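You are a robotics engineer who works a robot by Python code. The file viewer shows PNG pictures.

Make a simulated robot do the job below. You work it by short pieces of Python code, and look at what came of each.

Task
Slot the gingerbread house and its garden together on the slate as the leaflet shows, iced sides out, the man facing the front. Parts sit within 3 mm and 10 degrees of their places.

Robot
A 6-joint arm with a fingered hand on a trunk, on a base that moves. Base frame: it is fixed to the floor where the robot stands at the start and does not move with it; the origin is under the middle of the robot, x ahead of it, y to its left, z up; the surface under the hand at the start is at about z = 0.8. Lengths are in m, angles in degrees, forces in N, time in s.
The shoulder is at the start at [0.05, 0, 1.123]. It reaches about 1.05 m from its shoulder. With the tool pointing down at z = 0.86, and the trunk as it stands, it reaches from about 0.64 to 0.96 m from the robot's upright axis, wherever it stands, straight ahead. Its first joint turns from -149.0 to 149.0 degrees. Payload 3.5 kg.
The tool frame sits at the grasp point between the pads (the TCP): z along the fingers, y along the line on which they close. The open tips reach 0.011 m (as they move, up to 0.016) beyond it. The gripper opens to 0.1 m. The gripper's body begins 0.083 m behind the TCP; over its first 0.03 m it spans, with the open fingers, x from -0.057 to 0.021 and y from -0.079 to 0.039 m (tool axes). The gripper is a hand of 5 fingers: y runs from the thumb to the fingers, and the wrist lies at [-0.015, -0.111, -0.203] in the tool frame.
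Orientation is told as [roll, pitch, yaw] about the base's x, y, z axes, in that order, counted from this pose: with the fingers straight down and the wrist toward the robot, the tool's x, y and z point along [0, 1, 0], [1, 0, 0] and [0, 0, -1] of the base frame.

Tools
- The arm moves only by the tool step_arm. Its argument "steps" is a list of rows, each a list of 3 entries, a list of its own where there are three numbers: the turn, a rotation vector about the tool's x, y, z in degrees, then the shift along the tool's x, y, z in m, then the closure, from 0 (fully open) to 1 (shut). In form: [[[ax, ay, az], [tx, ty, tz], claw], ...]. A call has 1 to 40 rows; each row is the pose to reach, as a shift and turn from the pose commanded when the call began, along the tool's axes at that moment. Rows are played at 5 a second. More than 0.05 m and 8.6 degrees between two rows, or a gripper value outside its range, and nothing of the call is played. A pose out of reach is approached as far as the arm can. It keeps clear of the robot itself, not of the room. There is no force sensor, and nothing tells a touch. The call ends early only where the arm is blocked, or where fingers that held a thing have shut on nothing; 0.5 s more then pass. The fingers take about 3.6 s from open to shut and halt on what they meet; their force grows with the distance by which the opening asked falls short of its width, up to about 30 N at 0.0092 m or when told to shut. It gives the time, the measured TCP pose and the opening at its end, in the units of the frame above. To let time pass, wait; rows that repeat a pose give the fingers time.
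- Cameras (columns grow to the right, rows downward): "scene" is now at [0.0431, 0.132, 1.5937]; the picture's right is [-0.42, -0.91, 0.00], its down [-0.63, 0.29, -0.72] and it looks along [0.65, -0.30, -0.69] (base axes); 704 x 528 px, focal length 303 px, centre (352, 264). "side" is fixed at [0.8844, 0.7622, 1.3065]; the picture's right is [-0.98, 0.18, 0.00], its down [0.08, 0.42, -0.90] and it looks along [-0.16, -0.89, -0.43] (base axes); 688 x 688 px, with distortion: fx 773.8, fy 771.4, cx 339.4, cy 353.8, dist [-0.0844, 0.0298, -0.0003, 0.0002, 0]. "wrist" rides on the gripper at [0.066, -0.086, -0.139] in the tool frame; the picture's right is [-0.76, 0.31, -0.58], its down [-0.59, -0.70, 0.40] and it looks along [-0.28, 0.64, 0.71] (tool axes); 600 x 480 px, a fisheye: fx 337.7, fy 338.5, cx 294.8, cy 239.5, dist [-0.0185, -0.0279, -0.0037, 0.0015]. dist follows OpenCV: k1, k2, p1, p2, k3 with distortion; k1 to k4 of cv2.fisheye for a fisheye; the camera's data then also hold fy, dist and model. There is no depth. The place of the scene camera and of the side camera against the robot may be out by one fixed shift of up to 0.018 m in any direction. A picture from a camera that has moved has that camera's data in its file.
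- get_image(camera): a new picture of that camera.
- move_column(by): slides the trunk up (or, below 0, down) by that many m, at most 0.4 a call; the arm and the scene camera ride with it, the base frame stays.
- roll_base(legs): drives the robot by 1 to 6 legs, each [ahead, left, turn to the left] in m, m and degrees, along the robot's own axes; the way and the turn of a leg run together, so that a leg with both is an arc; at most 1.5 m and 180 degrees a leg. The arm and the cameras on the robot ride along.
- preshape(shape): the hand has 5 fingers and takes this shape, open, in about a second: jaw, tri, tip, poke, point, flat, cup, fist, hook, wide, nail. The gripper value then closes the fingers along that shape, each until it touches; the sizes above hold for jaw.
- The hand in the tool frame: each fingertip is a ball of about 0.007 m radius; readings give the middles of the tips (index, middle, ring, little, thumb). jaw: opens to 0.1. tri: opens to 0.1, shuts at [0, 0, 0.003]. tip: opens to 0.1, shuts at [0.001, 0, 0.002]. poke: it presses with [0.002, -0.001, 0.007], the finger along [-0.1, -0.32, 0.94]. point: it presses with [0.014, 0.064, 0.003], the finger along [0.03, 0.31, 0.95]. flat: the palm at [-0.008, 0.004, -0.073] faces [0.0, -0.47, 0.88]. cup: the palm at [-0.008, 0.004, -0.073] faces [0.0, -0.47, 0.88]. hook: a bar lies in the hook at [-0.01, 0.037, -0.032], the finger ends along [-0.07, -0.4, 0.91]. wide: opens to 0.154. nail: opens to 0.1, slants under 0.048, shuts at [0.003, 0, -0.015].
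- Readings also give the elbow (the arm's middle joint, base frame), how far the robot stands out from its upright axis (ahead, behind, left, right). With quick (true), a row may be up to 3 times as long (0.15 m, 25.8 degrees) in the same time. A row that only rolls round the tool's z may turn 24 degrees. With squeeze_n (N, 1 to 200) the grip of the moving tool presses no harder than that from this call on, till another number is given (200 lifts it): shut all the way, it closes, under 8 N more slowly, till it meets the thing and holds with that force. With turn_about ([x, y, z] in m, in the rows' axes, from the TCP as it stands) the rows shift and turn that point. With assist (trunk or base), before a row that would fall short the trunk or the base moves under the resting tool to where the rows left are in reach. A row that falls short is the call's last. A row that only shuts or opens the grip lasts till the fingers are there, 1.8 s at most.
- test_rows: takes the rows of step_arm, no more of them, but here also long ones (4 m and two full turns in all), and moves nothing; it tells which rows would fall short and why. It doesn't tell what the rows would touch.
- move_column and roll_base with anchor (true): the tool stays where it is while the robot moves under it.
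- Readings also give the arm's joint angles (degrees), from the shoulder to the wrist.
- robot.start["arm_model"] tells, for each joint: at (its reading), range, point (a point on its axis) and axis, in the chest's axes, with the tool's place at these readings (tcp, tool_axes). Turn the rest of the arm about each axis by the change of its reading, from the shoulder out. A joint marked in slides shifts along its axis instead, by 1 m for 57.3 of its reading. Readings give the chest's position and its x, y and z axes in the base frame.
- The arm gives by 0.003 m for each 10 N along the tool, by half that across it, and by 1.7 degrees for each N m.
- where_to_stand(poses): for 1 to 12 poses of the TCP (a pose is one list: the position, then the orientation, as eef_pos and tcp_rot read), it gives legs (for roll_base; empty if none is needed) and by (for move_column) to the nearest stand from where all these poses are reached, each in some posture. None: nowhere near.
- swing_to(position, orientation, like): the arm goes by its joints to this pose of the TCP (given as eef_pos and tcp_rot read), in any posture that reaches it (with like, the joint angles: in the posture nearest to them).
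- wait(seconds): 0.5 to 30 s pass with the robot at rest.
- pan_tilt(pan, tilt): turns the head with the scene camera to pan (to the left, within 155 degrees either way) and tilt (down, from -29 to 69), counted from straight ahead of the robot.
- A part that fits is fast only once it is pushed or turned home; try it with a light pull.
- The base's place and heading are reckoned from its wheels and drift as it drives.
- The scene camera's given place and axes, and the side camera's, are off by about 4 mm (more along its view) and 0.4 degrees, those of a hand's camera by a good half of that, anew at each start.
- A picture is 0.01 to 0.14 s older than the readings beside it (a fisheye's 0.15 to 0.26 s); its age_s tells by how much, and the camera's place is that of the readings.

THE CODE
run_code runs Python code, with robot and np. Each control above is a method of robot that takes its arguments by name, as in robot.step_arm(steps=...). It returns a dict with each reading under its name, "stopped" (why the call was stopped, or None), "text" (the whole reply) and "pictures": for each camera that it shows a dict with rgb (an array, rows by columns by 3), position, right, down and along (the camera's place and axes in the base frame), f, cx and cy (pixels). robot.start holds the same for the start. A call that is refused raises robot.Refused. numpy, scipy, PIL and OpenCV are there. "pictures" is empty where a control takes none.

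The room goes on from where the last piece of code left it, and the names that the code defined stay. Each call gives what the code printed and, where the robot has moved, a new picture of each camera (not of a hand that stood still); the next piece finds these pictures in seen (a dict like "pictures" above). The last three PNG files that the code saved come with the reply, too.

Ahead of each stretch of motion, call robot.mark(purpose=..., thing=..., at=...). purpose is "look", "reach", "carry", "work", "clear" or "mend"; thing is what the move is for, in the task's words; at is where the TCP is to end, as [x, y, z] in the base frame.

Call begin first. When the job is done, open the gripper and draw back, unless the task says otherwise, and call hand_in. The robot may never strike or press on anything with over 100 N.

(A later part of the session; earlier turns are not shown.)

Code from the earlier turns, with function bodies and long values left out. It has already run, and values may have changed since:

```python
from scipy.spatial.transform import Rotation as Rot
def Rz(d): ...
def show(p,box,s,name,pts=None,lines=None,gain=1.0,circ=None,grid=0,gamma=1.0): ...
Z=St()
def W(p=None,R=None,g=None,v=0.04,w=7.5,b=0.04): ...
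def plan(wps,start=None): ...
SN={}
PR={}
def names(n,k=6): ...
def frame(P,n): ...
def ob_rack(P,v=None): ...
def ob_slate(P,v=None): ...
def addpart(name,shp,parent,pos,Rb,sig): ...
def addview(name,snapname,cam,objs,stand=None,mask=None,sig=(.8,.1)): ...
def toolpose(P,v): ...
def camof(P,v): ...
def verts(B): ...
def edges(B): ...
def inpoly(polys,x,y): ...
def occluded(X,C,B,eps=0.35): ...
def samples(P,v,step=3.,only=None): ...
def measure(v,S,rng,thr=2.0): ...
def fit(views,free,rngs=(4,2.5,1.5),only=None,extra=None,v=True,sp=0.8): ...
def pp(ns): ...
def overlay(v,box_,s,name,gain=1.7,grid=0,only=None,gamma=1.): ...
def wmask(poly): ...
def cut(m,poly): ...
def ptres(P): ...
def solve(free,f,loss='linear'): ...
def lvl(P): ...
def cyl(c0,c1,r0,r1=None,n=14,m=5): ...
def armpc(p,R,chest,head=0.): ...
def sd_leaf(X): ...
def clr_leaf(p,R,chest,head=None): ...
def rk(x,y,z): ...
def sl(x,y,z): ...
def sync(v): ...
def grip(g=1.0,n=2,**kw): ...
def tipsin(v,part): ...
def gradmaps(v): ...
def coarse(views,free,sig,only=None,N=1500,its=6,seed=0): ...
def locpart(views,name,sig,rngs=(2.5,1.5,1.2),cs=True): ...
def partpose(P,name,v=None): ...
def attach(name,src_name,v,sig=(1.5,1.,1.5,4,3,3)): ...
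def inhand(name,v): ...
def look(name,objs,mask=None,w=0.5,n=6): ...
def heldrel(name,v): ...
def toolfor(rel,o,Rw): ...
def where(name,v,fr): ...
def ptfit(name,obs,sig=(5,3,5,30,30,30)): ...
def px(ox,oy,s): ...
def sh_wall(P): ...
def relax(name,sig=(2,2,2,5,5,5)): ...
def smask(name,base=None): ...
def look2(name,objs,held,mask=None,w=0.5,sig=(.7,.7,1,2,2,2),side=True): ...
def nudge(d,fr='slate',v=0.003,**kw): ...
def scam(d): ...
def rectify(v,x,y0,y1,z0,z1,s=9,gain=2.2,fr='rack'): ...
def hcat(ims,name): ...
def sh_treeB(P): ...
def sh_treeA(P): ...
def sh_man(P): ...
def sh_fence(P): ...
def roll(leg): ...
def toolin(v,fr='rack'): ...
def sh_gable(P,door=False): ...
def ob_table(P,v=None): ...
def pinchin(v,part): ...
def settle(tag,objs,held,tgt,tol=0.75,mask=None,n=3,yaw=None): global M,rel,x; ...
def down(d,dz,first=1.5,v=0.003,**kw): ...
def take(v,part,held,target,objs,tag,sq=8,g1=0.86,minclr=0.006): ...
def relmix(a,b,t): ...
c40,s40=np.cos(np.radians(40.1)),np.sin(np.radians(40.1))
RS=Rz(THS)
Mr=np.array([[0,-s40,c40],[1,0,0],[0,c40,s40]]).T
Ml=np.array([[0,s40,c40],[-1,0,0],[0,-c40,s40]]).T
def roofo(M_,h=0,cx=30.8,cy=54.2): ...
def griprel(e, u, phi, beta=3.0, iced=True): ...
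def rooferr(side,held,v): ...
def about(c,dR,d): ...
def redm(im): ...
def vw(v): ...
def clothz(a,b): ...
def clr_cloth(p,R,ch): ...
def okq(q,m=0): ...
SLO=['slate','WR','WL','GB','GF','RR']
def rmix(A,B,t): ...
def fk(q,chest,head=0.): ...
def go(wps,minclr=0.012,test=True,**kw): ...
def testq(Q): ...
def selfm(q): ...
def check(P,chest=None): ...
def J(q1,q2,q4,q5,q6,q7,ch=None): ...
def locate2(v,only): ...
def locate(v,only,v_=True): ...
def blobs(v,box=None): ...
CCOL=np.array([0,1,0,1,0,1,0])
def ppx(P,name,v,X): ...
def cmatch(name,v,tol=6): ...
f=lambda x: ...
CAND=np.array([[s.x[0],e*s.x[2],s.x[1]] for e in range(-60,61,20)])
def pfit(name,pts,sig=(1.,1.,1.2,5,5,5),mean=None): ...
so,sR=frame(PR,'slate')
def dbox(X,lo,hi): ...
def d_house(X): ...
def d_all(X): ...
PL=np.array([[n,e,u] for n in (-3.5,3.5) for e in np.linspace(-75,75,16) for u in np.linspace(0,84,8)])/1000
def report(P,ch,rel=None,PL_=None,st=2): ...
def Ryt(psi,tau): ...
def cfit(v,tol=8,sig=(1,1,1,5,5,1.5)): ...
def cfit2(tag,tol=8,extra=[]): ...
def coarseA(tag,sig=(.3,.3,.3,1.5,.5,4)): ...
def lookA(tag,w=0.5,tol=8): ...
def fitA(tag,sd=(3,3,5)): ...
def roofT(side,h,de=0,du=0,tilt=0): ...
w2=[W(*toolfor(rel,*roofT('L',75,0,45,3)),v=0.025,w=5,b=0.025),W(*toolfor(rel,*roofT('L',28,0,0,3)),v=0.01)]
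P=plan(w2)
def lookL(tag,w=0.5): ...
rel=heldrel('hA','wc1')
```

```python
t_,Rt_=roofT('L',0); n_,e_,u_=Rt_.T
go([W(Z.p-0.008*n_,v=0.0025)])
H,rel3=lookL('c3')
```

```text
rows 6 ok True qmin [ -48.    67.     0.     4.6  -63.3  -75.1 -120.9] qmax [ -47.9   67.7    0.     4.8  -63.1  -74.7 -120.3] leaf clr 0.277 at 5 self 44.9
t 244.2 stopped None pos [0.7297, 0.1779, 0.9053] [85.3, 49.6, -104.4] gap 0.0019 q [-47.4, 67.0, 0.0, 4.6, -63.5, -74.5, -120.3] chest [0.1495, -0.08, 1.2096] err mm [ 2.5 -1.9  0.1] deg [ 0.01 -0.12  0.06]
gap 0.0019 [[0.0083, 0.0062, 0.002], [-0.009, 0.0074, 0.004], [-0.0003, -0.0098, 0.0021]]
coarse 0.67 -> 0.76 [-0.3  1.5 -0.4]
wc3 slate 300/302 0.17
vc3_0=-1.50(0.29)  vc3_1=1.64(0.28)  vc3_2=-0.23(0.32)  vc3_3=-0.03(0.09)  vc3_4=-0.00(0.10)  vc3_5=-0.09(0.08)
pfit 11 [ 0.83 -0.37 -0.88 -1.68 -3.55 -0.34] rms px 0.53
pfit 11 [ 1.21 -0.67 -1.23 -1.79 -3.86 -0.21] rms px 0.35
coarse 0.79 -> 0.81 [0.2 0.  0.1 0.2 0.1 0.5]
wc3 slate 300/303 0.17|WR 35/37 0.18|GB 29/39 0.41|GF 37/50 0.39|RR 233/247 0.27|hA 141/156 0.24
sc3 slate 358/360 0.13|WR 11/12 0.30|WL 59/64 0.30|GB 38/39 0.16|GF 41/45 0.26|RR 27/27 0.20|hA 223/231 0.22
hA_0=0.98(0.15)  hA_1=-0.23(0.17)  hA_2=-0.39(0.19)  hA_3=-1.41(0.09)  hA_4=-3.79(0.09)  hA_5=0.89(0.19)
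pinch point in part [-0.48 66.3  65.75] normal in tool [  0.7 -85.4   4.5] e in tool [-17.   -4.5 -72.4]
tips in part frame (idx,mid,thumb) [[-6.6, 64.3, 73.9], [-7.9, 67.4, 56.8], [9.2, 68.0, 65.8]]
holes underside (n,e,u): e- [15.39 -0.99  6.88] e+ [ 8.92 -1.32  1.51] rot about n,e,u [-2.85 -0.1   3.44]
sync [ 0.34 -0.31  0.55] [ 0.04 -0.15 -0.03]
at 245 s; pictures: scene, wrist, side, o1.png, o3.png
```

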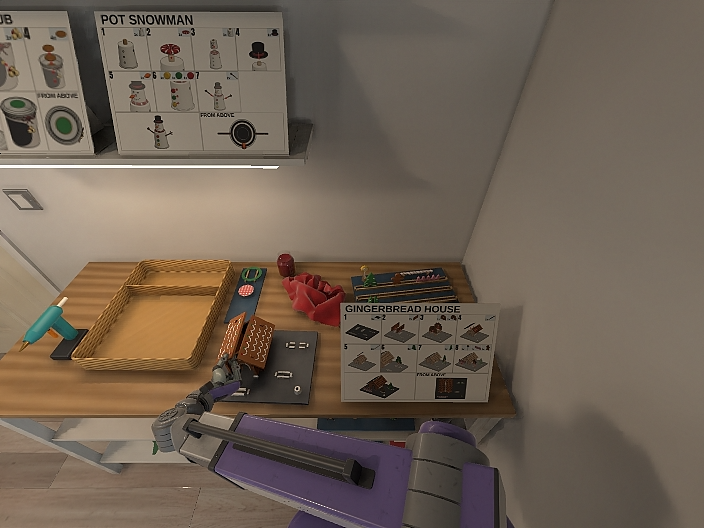

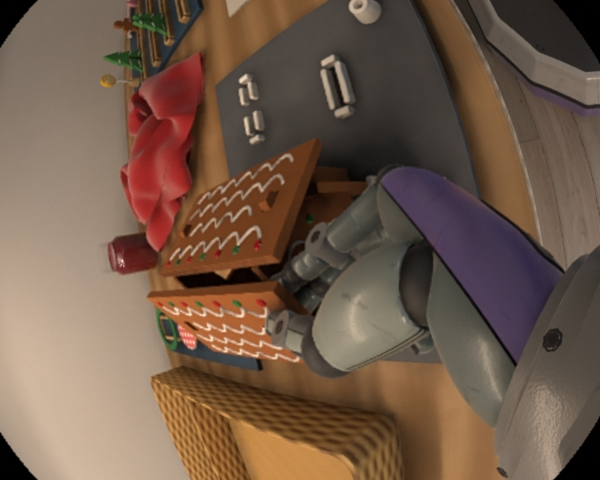

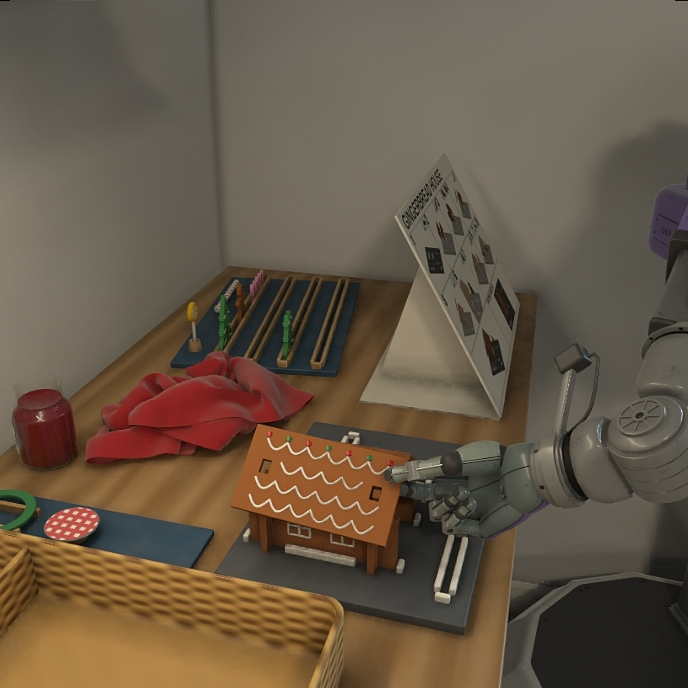

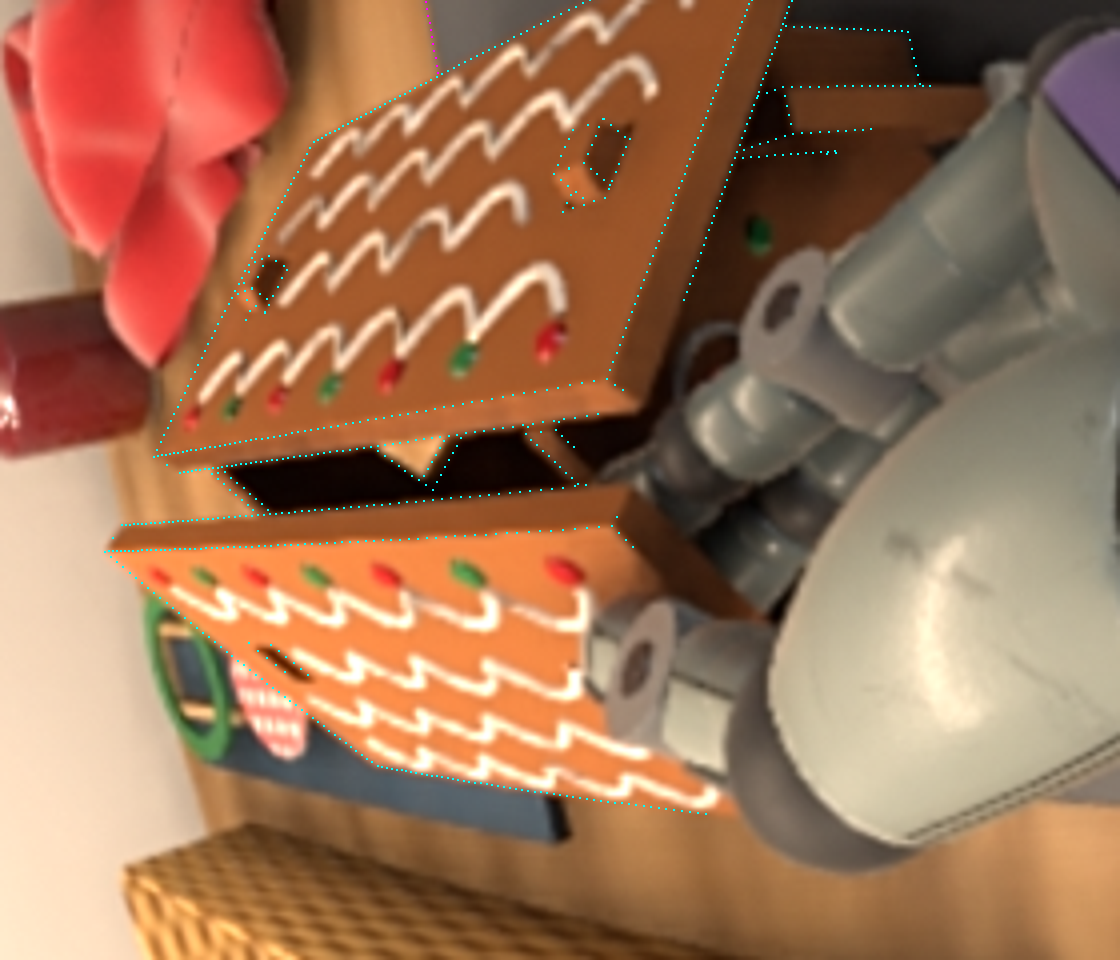

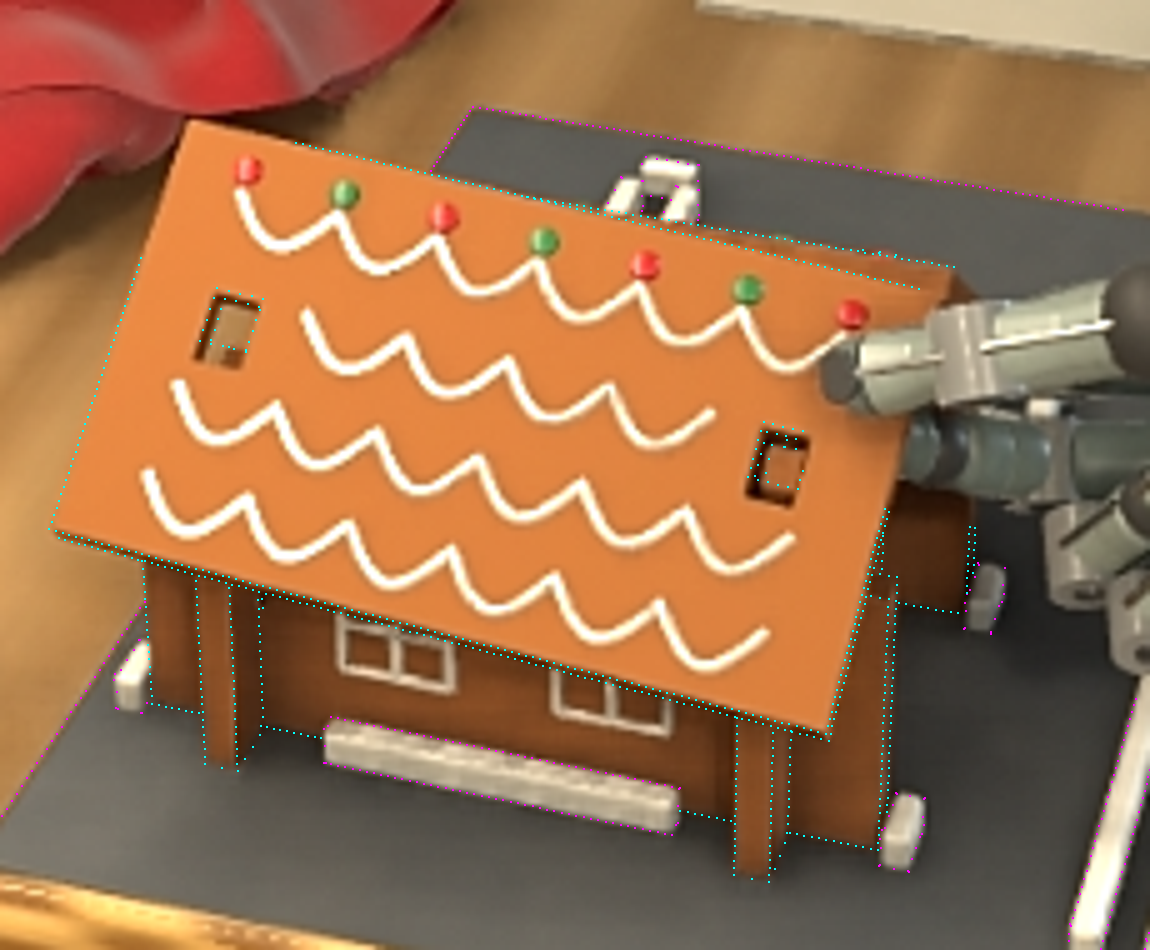

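```python
o,Rw_=partpose(PR,'hA','wc3'); c=(o+Rw_@[-3.5,54,47.2])/1000
RV=lambda a,b,c_: Rot.from_rotvec(a*n_+b*e_+c_*u_,degrees=True).as_matrix()
d=(1.1*e_-1.1*u_)/1000
go([W(*about(c,RV(1.2,0,-2.2),d),v=0.002,w=0.9,b=0.0008),W(*about(c,RV(3.0,0,-3.9),d-0.001*n_),v=0.002,w=0.8)])
H,rel4=lookL('c4')
```

```text
rows 9 ok True qmin [ -47.8   67.1    0.     4.4  -63.2  -74.8 -124.3] qmax [ -47.    68.9    0.     4.6  -58.1  -74.2 -120.4] leaf clr 0.277 at 0 self 45.2
t 246.6 stopped None pos [0.7299, 0.1775, 0.9063] [77.9, 50.1, -110.8] gap 0.0018 q [-46.6, 69.0, 0.0, 4.5, -58.1, -74.6, -124.4] chest [0.1495, -0.08, 1.2096] err mm [ 2.2 -2.2  0.6] deg [-0.35  0.04 -0.42]
gap 0.0018 [[0.0083, 0.0062, 0.002], [-0.009, 0.0074, 0.004], [-0.0003, -0.0098, 0.0021]]
coarse 0.52 -> 0.75 [-1.   2.5 -0.5]
wc4 slate 304/304 0.17
vc4_0=-1.95(0.30)  vc4_1=2.59(0.28)  vc4_2=-0.45(0.36)  vc4_3=-0.01(0.10)  vc4_4=0.04(0.10)  vc4_5=-0.04(0.08)
pfit 11 [ 1.24 -0.8  -1.39 -0.76 -2.96 -0.6 ] rms px 0.4
pfit 11 [ 1.25 -0.78 -1.39 -0.8  -2.96 -0.7 ] rms px 0.4
coarse 0.77 -> 0.80 [ 0.3 -0.  -0.   0.3  0.4  0.2]
wc4 slate 294/306 0.25|WR 26/35 0.50|GB 30/40 0.42|GF 23/48 0.72|RR 233/253 0.38|hA 143/161 0.23
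sc4 slate 367/367 0.14|WR 12/13 0.39|WL 52/60 0.28|GB 38/43 0.25|GF 42/44 0.44|RR 45/45 0.46|hA 212/232 0.17
hA_0=0.45(0.17)  hA_1=0.16(0.19)  hA_2=-0.49(0.23)  hA_3=-0.15(0.09)  hA_4=-2.59(0.09)  hA_5=0.44(0.18)
pinch point in part [-0.1  66.08 66.23] normal in tool [  0.4 -86.7   3.2] e in tool [-18.2  -3.2 -71.5]
tips in part frame (idx,mid,thumb) [[-6.3, 64.1, 74.4], [-7.5, 67.5, 57.3], [9.6, 67.6, 66.3]]
holes underside (n,e,u): e- [ 9.63 -0.6   3.1 ] e+ [ 8.66 -0.62  0.82] rot about n,e,u [-1.21  0.02  0.52]
sync [0.18 0.11 1.12] [-0.08  0.23 -0.33]
at 247 s; pictures: scene, wrist, side, o1.png, o3.png
```

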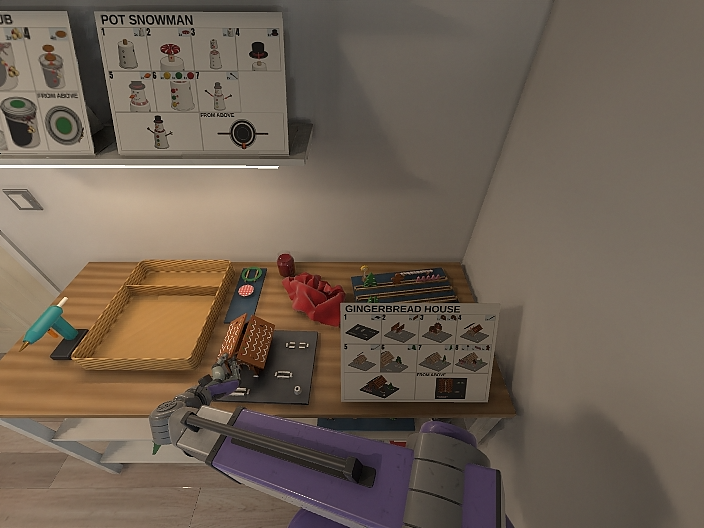

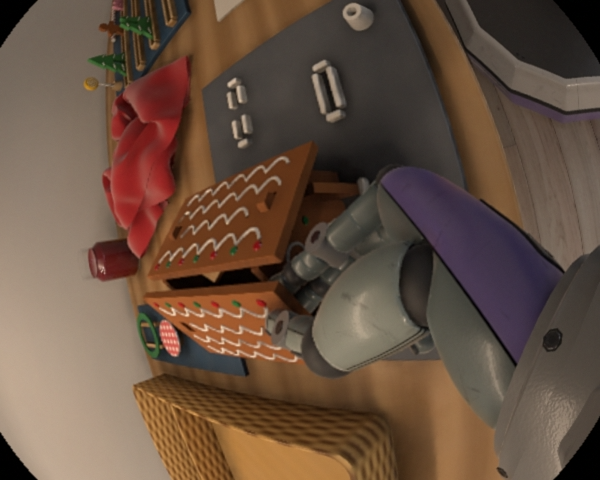

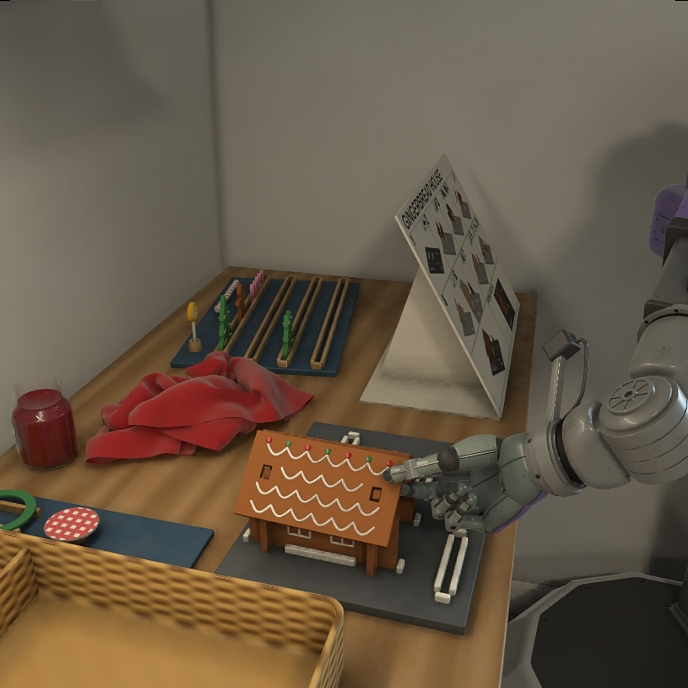

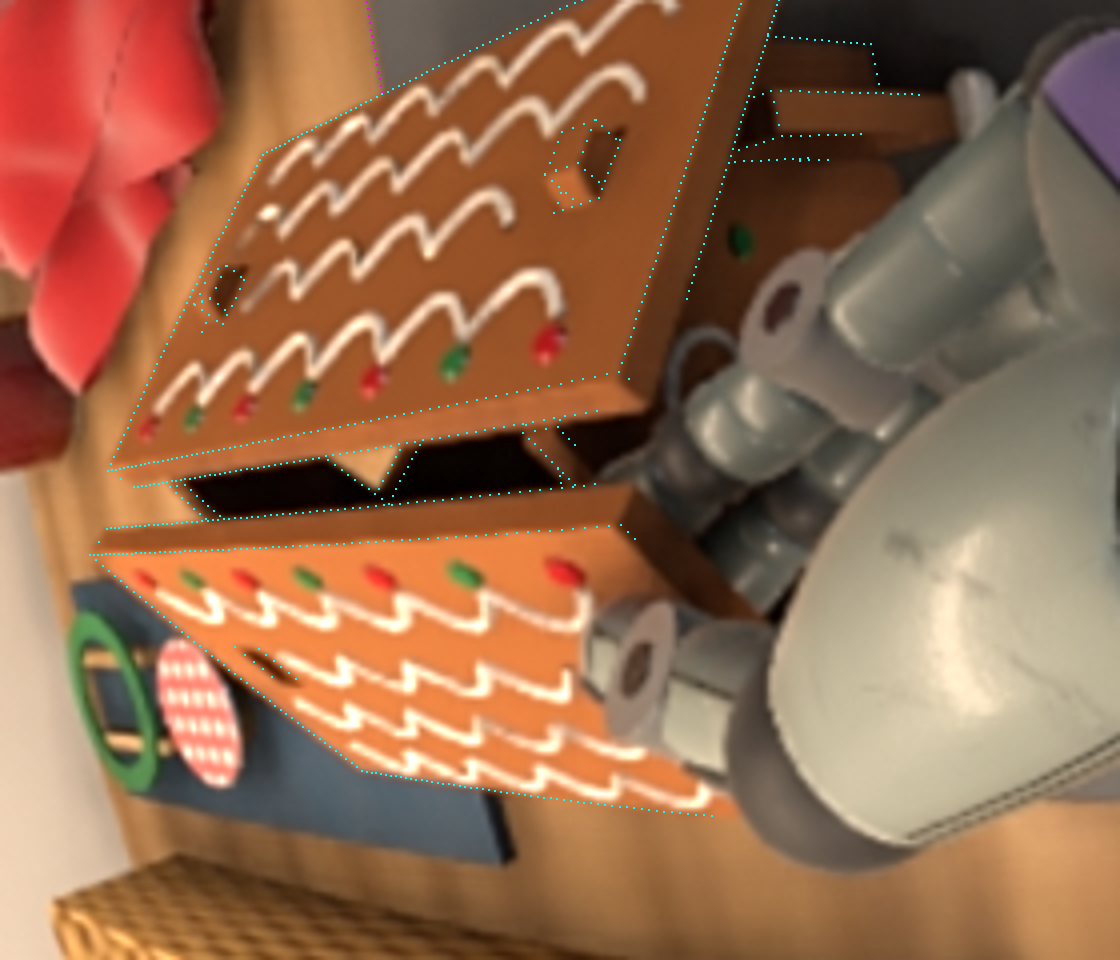

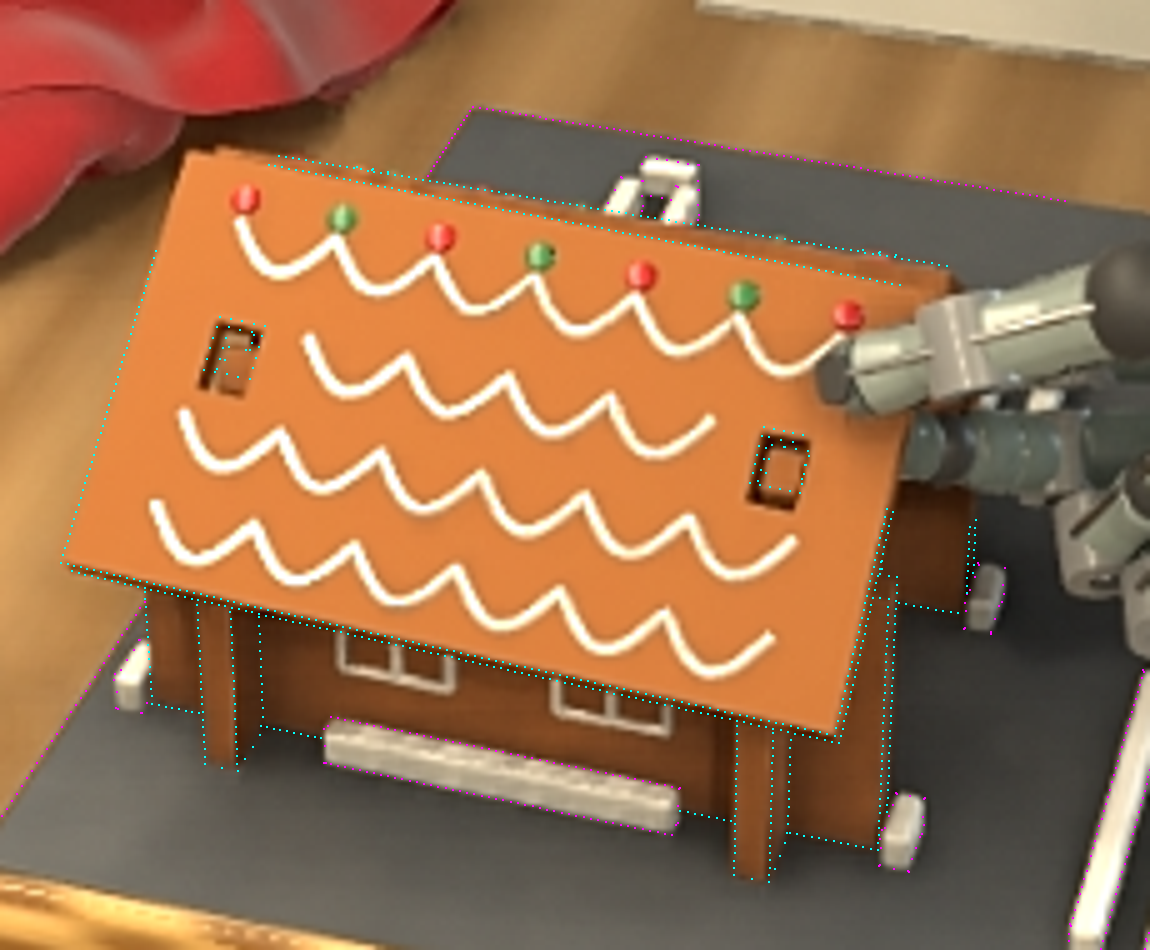

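```python
def refit_house(tag,extra=('hA',)):
    for k in SLO[1:]: relax(k,[.7,.7,.5,.7,1.,.7])
    fit(['w'+tag,'s'+tag],names('v'+tag+'_')+sum([names(k+'_') for k in list(SLO[1:])+list(extra)],[]),rngs=(2.5,2,1.5,1.2))
    for k in SLO[1:]: where(k,'w'+tag,'slate')
    for k,sg in (('GB',1),('GF',-1)):
        o,Rw_=partpose(PR,k,'w'+tag); print(k,'left tab',np.round(sR.T@(o+Rw_@[0,sg*(39.9*c40+9*s40),99.5-39.9*s40+9*c40]-so),2))
refit_house('c4'); rooferr('L','hA','wc4'); rooferr('R','RR','wc4')
hcat([show(SN[t]['side'],(250,455,285,490),14,None,gain=1.8) for t in ('c2','c4')]+[show(SN['b9']['side'],(250,455,285,490),14,None,gain=1.8)],'o1.png')
hcat([show(SN[t]['wrist'],(230,220,340,320),7,None,gain=2.5,gamma=0.8) for t in ('c3','c4')],'o2.png')
show(SN['q']['wrist'],(205,240,275,300),12,'o3.png',gain=1.5)
```

```text
wc4 slate 305/305 0.17|WR 26/34 0.15|GB 32/39 0.33|GF 42/49 0.26|RR 246/252 0.23|hA 145/161 0.23
sc4 slate 369/369 0.13|WR 12/14 0.28|WL 55/60 0.19|GB 38/43 0.12|GF 43/45 0.11|RR 45/45 0.18|hA 212/232 0.18
WR in slate [29.79 16.62  0.54] yaw,pitch,roll [-89.54  -0.09  -0.41]
WL in slate [30.33 92.2   1.08] yaw,pitch,roll [90.03  0.13  0.23]
GB in slate [84.31 53.89  0.39] yaw,pitch,roll [-0.2   0.15  0.57]
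GF in slate [-23.45  54.44   0.41] yaw,pitch,roll [179.74  -0.11   0.09]
RR in slate [ 30.52 -13.72  47.22] yaw,pitch,roll [-90.65 -49.72   0.1 ]
GB left tab [84.65 89.39 81.43]
GF left tab [-23.14  90.88  81.03]
holes underside (n,e,u): e- [ 9.81 -0.52  3.06] e+ [ 8.99 -0.55  0.71] rot about n,e,u [-1.24  0.13  0.44]
holes underside (n,e,u): e- [-0.56  0.62  2.22] e+ [0.23 0.61 1.48] rot about n,e,u [-0.39  0.18 -0.42]
at 247 s; pictures: o1.png, o2.png, o3.png
```

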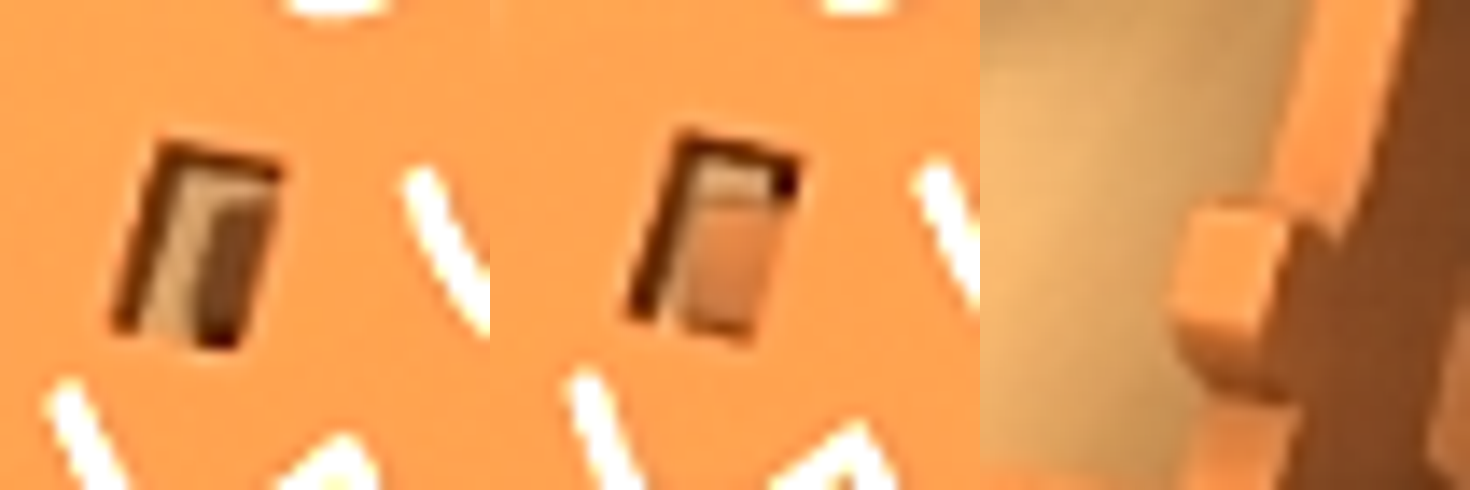

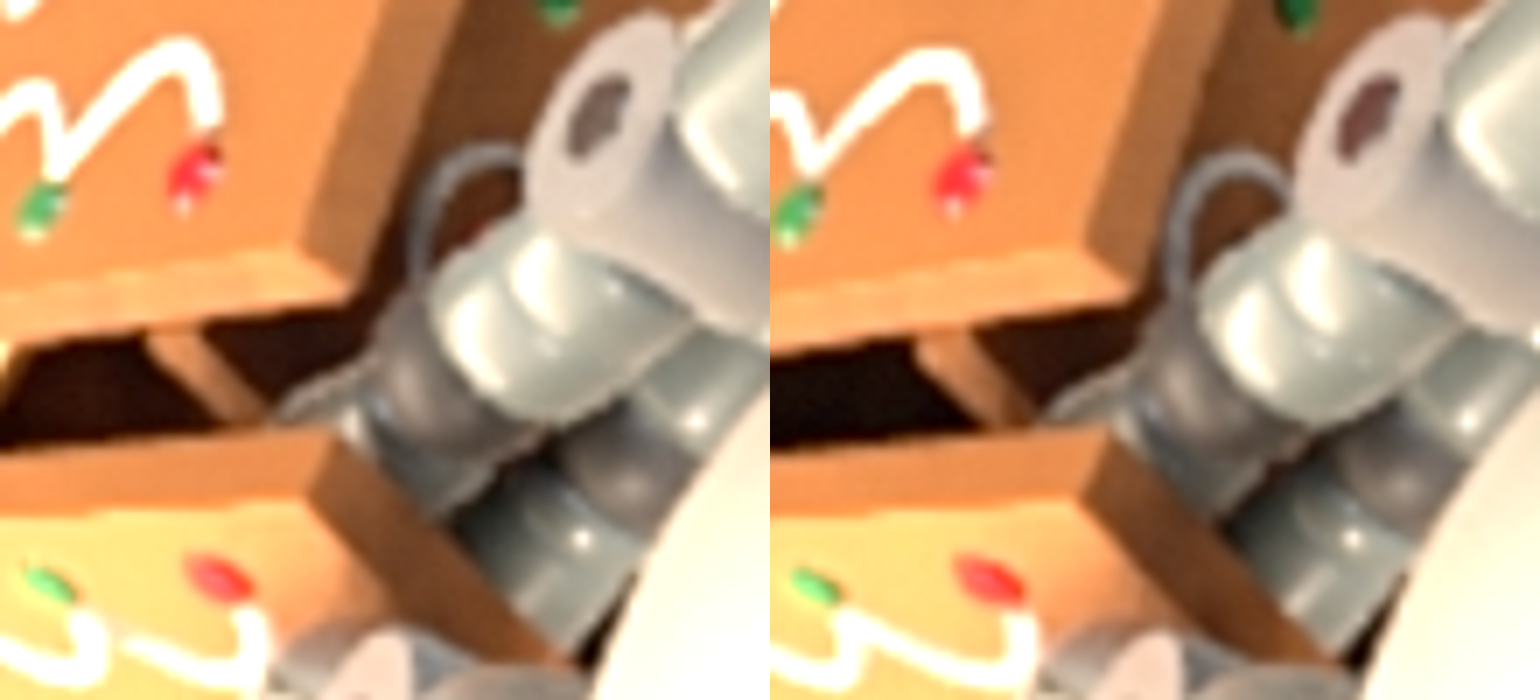

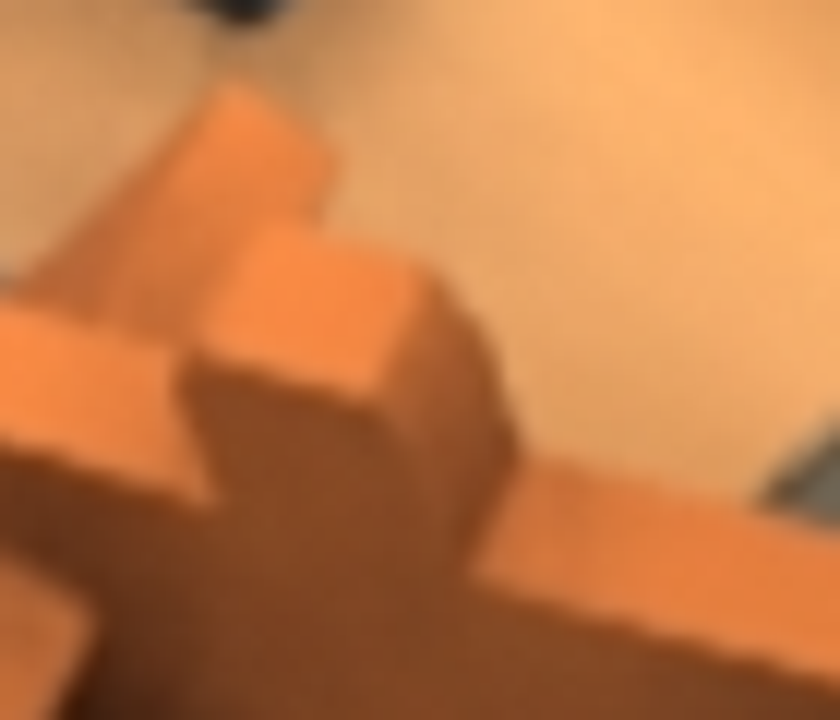

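```python
sync('wc4')
o,Rw_=partpose(PR,'hA','wc4'); c=(o+Rw_@[-3.5,54,47.2])/1000
d=(0.6*e_-1.2*u_)/1000
go([W(*about(c,RV(0.7,0,-0.3),d-0.002*n_),v=0.002,w=0.6,b=0.001),W(*about(c,RV(0.7,0,-0.3),d-0.009*n_),v=0.002)])
H,rel5=lookL('c5'); refit_house('c5'); rooferr('L','hA','wc5')
```

```text
sync [ 0.04  0.5  -0.54] [-0.2  -0.17 -0.1 ]
rows 7 ok True qmin [ -47.1   68.3    0.     4.4  -58.   -74.8 -124.8] qmax [ -46.8   69.     0.     4.6  -57.5  -73.9 -124.4] leaf clr 0.274 at 6 self 45.2
t 248.6 stopped None pos [0.7265, 0.1746, 0.8978] [77.5, 50.1, -110.8] gap 0.0007 q [-46.5, 68.2, 0.0, 4.3, -58.1, -73.6, -124.1] chest [0.1492, -0.0797, 1.2097] err mm [ 1.1 -1.4 -1. ] deg [-0.29 -0.38 -0.02]
gap 0.0007 [[0.0081, 0.006, 0.0026], [-0.0088, 0.0058, 0.0037], [-0.0001, -0.01, 0.0028]]
coarse 0.70 -> 0.75 [-0.7  1.6  0.7]
wc5 slate 310/311 0.17
vc5_0=-1.83(0.28)  vc5_1=2.04(0.28)  vc5_2=0.75(0.30)  vc5_3=-0.08(0.09)  vc5_4=0.01(0.10)  vc5_5=-0.04(0.08)
pfit 11 [ 1.7  -1.2  -1.03 -0.28 -1.85 -1.46] rms px 0.32
pfit 11 [ 1.74 -1.12 -1.05 -0.46 -1.88 -1.95] rms px 0.32
coarse 0.73 -> 0.79 [ 0.1 -0.2  0.1  0.7  0.1  1.7]
wc5 slate 286/310 0.27|WR 23/31 0.53|GB 26/37 0.47|GF 28/43 0.49|RR 248/256 0.33|hA 150/162 0.22
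sc5 slate 368/368 0.12|WR 12/12 0.64|WL 51/57 0.40|GB 48/48 0.21|GF 49/51 0.28|RR 50/51 0.38|hA 213/223 0.15
hA_0=0.95(0.15)  hA_1=-0.33(0.18)  hA_2=0.47(0.21)  hA_3=0.71(0.09)  hA_4=-1.54(0.09)  hA_5=0.48(0.16)
pinch point in part [-0.63 67.14 66.06] normal in tool [  0.5 -87.6   2.4] e in tool [-19.2  -2.4 -70.6]
tips in part frame (idx,mid,thumb) [[-6.6, 64.6, 73.8], [-6.5, 69.1, 57.5], [9.3, 67.8, 66.1]]
holes underside (n,e,u): e- [3.68 0.2  3.02] e+ [0.73 0.12 0.06] rot about n,e,u [-1.56 -0.46  1.57]
sync [-1.47  0.21  0.59] [ 0.07 -0.27  0.46]
wc5 slate 311/311 0.18|WR 31/31 0.28|GB 26/37 0.35|GF 36/42 0.26|RR 253/257 0.22|hA 150/163 0.24
sc5 slate 369/369 0.12|WR 15/15 0.22|WL 53/58 0.12|GB 50/50 0.19|GF 47/48 0.12|RR 47/47 0.16|hA 216/224 0.20
WR in slate [30.23 17.05  0.54] yaw,pitch,roll [-90.19  -0.13  -0.52]
WL in slate [30.48 92.42  0.93] yaw,pitch,roll [89.39  0.2  -0.08]
GB in slate [84.39 53.87  0.36] yaw,pitch,roll [-0.24 -0.02  0.22]
GF in slate [-23.16  55.42   0.28] yaw,pitch,roll [-179.65   -0.16    0.25]
RR in slate [ 30.18 -13.06  47.25] yaw,pitch,roll [-91.27 -49.74   0.03]
GB left tab [84.51 89.87 81.18]
GF left tab [-23.16  92.09  80.81]
holes underside (n,e,u): e- [4.26 0.43 2.94] e+ [ 1.72  0.35 -0.23] rot about n,e,u [-1.68 -0.33  1.35]
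at 249 s; pictures: scene, wrist, side, o1.png, o3.png
```

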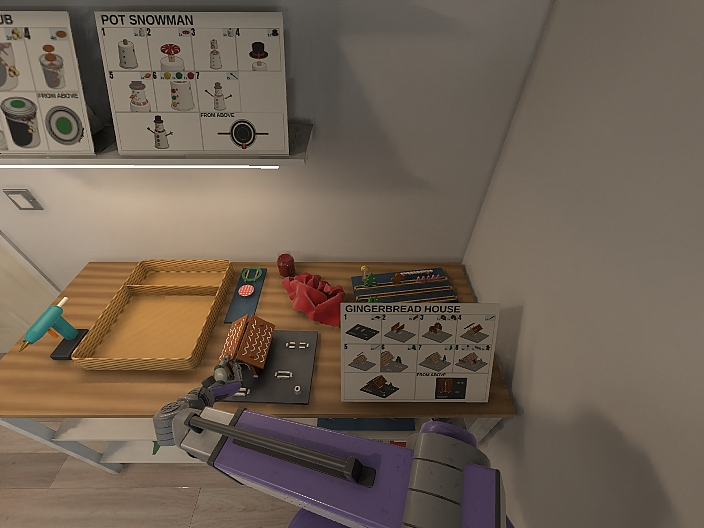

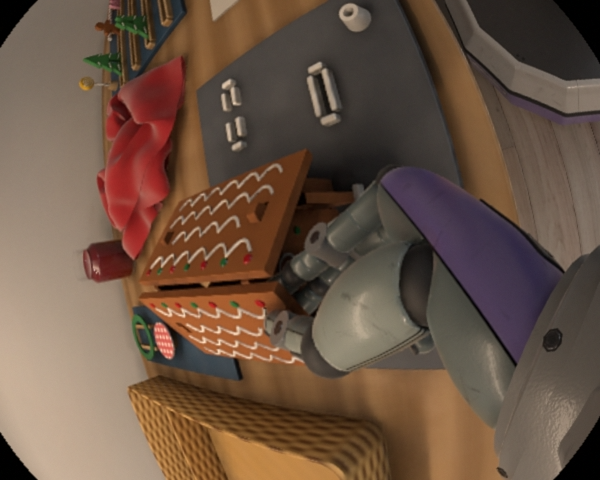

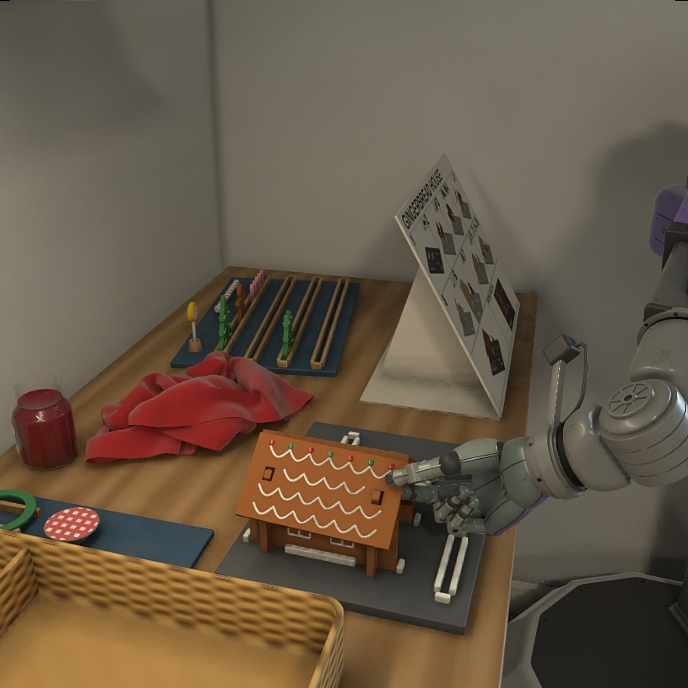

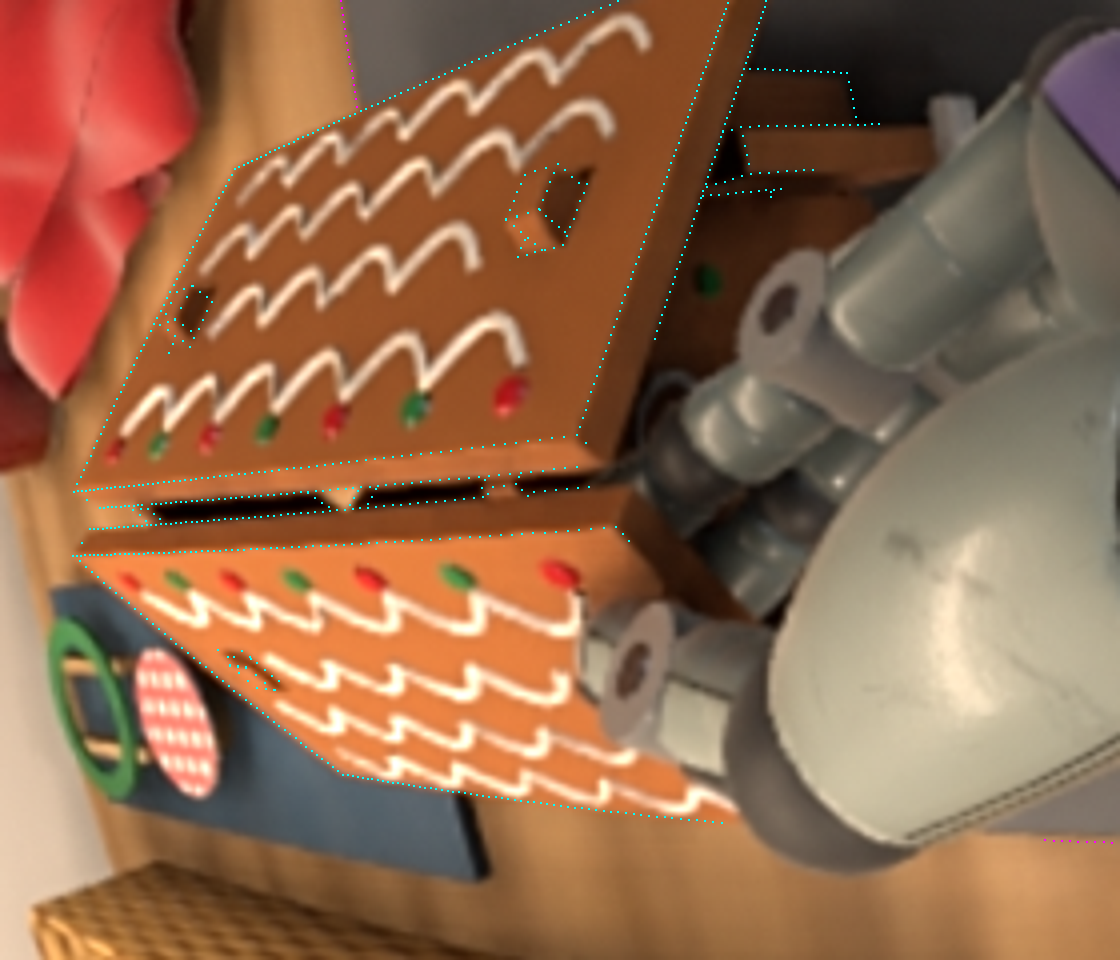

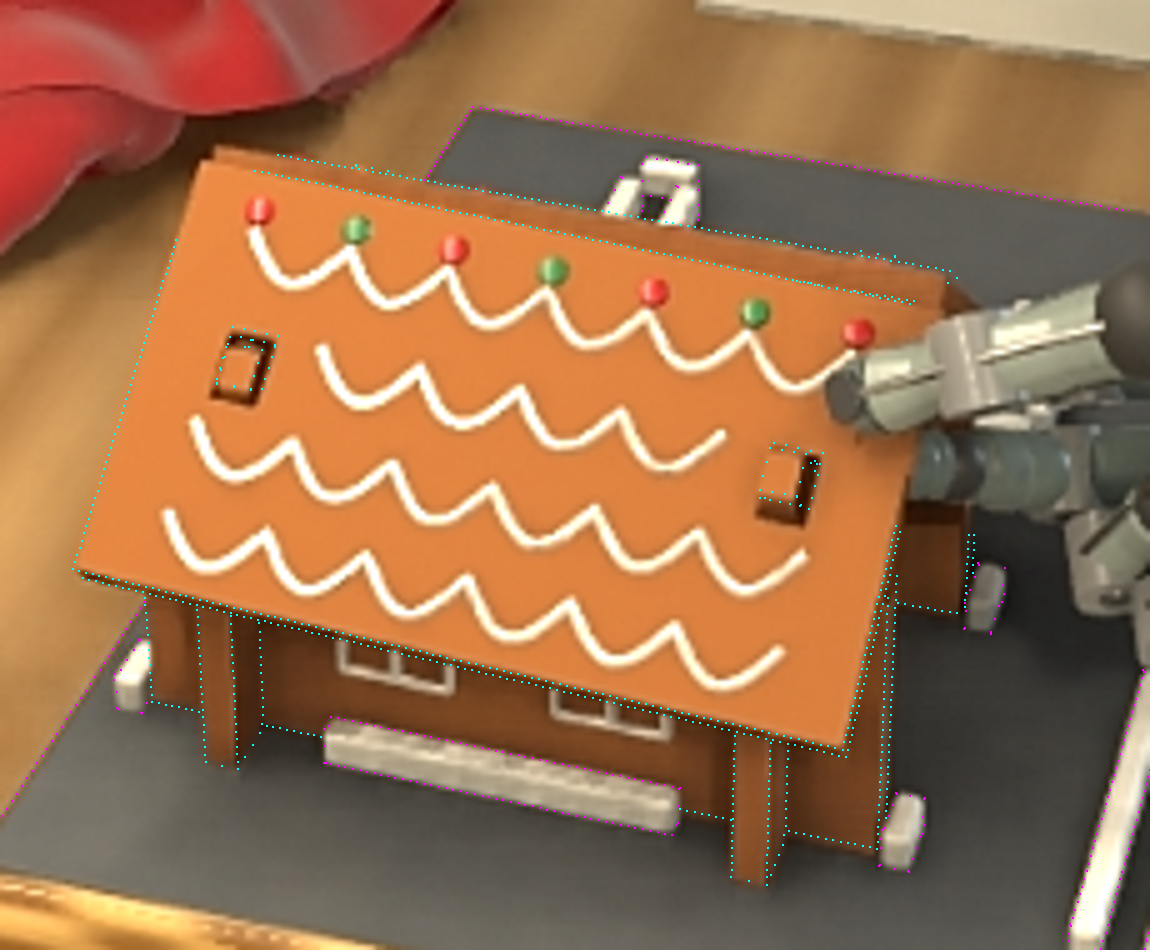

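```python
sync('wc5')
o,Rw_=partpose(PR,'hA','wc5'); c=(o+Rw_@[-3.5,54,47.2])/1000
go([W(*about(c,RV(0.0,0,-2.4),(1.0*u_-1.2*n_)/1000),v=0.002,w=0.7)])
H,rel6=lookL('c6'); refit_house('c6'); rooferr('L','hA','wc6'); rooferr('R','RR','wc6')
```

```text
sync [ 0.77  0.85 -0.14] [-0.15 -0.05 -0.28]
rows 6 ok True qmin [ -46.9   68.3    0.     4.4  -57.9  -75.  -125. ] qmax [ -46.6   69.1    0.     4.5  -55.7  -73.9 -124.2] leaf clr 0.275 at 0 self 45.0
t 250.4 stopped None pos [0.7268, 0.1734, 0.8994] [74.5, 50.3, -114.3] gap 0.0007 q [-46.1, 69.0, 0.0, 4.4, -55.8, -74.6, -125.2] chest [0.1492, -0.0799, 1.2096] err mm [ 2.5 -2.6 -0.1] deg [-0.12 -0.    0.15]
gap 0.0007 [[0.0096, 0.0055, 0.0015], [-0.0088, 0.0058, 0.0037], [-0.0001, -0.01, 0.0028]]
coarse 0.53 -> 0.74 [-0.5  2.4 -0.9]
wc6 slate 331/338 0.16
vc6_0=-1.56(0.26)  vc6_1=2.42(0.26)  vc6_2=-0.86(0.27)  vc6_3=-0.02(0.09)  vc6_4=0.01(0.09)  vc6_5=-0.08(0.07)
pfit 12 [ 1.72 -1.28 -1.55  1.93 -1.95 -2.37] rms px 0.41
pfit 12 [ 1.76 -1.19 -1.56  1.74 -1.97 -2.88] rms px 0.41
coarse 0.72 -> 0.77 [ 0.2 -0.1  0.2  0.8  0.3  1.7]
wc6 slate 317/319 0.20|WR 26/30 0.15|GB 25/37 0.22|GF 31/39 0.47|RR 255/261 0.29|hA 154/169 0.23
sc6 slate 370/370 0.12|WR 14/15 0.67|WL 54/58 0.18|GB 48/50 0.28|GF 46/48 0.39|RR 43/45 0.53|hA 214/224 0.18
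hA_0=2.02(0.15)  hA_1=-1.39(0.17)  hA_2=-1.08(0.19)  hA_3=2.65(0.09)  hA_4=-2.02(0.09)  hA_5=-0.27(0.16)
pinch point in part [-1.65 66.03 64.54] normal in tool [ -0.2 -89.5   0.4] e in tool [-18.8  -0.3 -71.2]
tips in part frame (idx,mid,thumb) [[-7.2, 64.3, 74.1], [-7.4, 68.2, 56.0], [8.4, 66.3, 64.6]]
holes underside (n,e,u): e- [4.07 0.27 3.07] e+ [1.7 0.2 0.3] rot about n,e,u [-1.47  0.02  1.26]
sync [ 1.2   0.73 -0.66] [-0.25 -0.    0.01]
wc6 slate 313/316 0.16|WR 26/30 0.09|GB 25/37 0.21|GF 35/40 0.30|RR 257/260 0.20|hA 156/169 0.21
sc6 slate 369/369 0.12|WR 14/14 0.45|WL 53/58 0.13|GB 50/50 0.14|GF 47/48 0.12|RR 46/46 0.17|hA 213/224 0.21
WR in slate [30.38 16.85  0.63] yaw,pitch,roll [-89.96   0.01  -0.58]
WL in slate [30.6  92.34  0.99] yaw,pitch,roll [89.26  0.23 -0.01]
GB in slate [84.48 53.79  0.31] yaw,pitch,roll [-0.48 -0.06  0.28]
GF in slate [-23.16  55.32   0.34] yaw,pitch,roll [-179.36   -0.49   -0.08]
RR in slate [ 30.3  -13.29  47.39] yaw,pitch,roll [-90.72 -49.67  -0.16]
GB left tab [84.7  89.71 81.17]
GF left tab [-22.87  91.53  81.07]
holes underside (n,e,u): e- [3.99 0.2  3.07] e+ [1.39 0.14 0.43] rot about n,e,u [-1.4  -0.16  1.38]
holes underside (n,e,u): e- [-0.7   0.67  2.96] e+ [0.17 0.66 1.61] rot about n,e,u [-0.72  0.23 -0.47]
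at 251 s; pictures: scene, wrist, side, o1.png, o3.png
```

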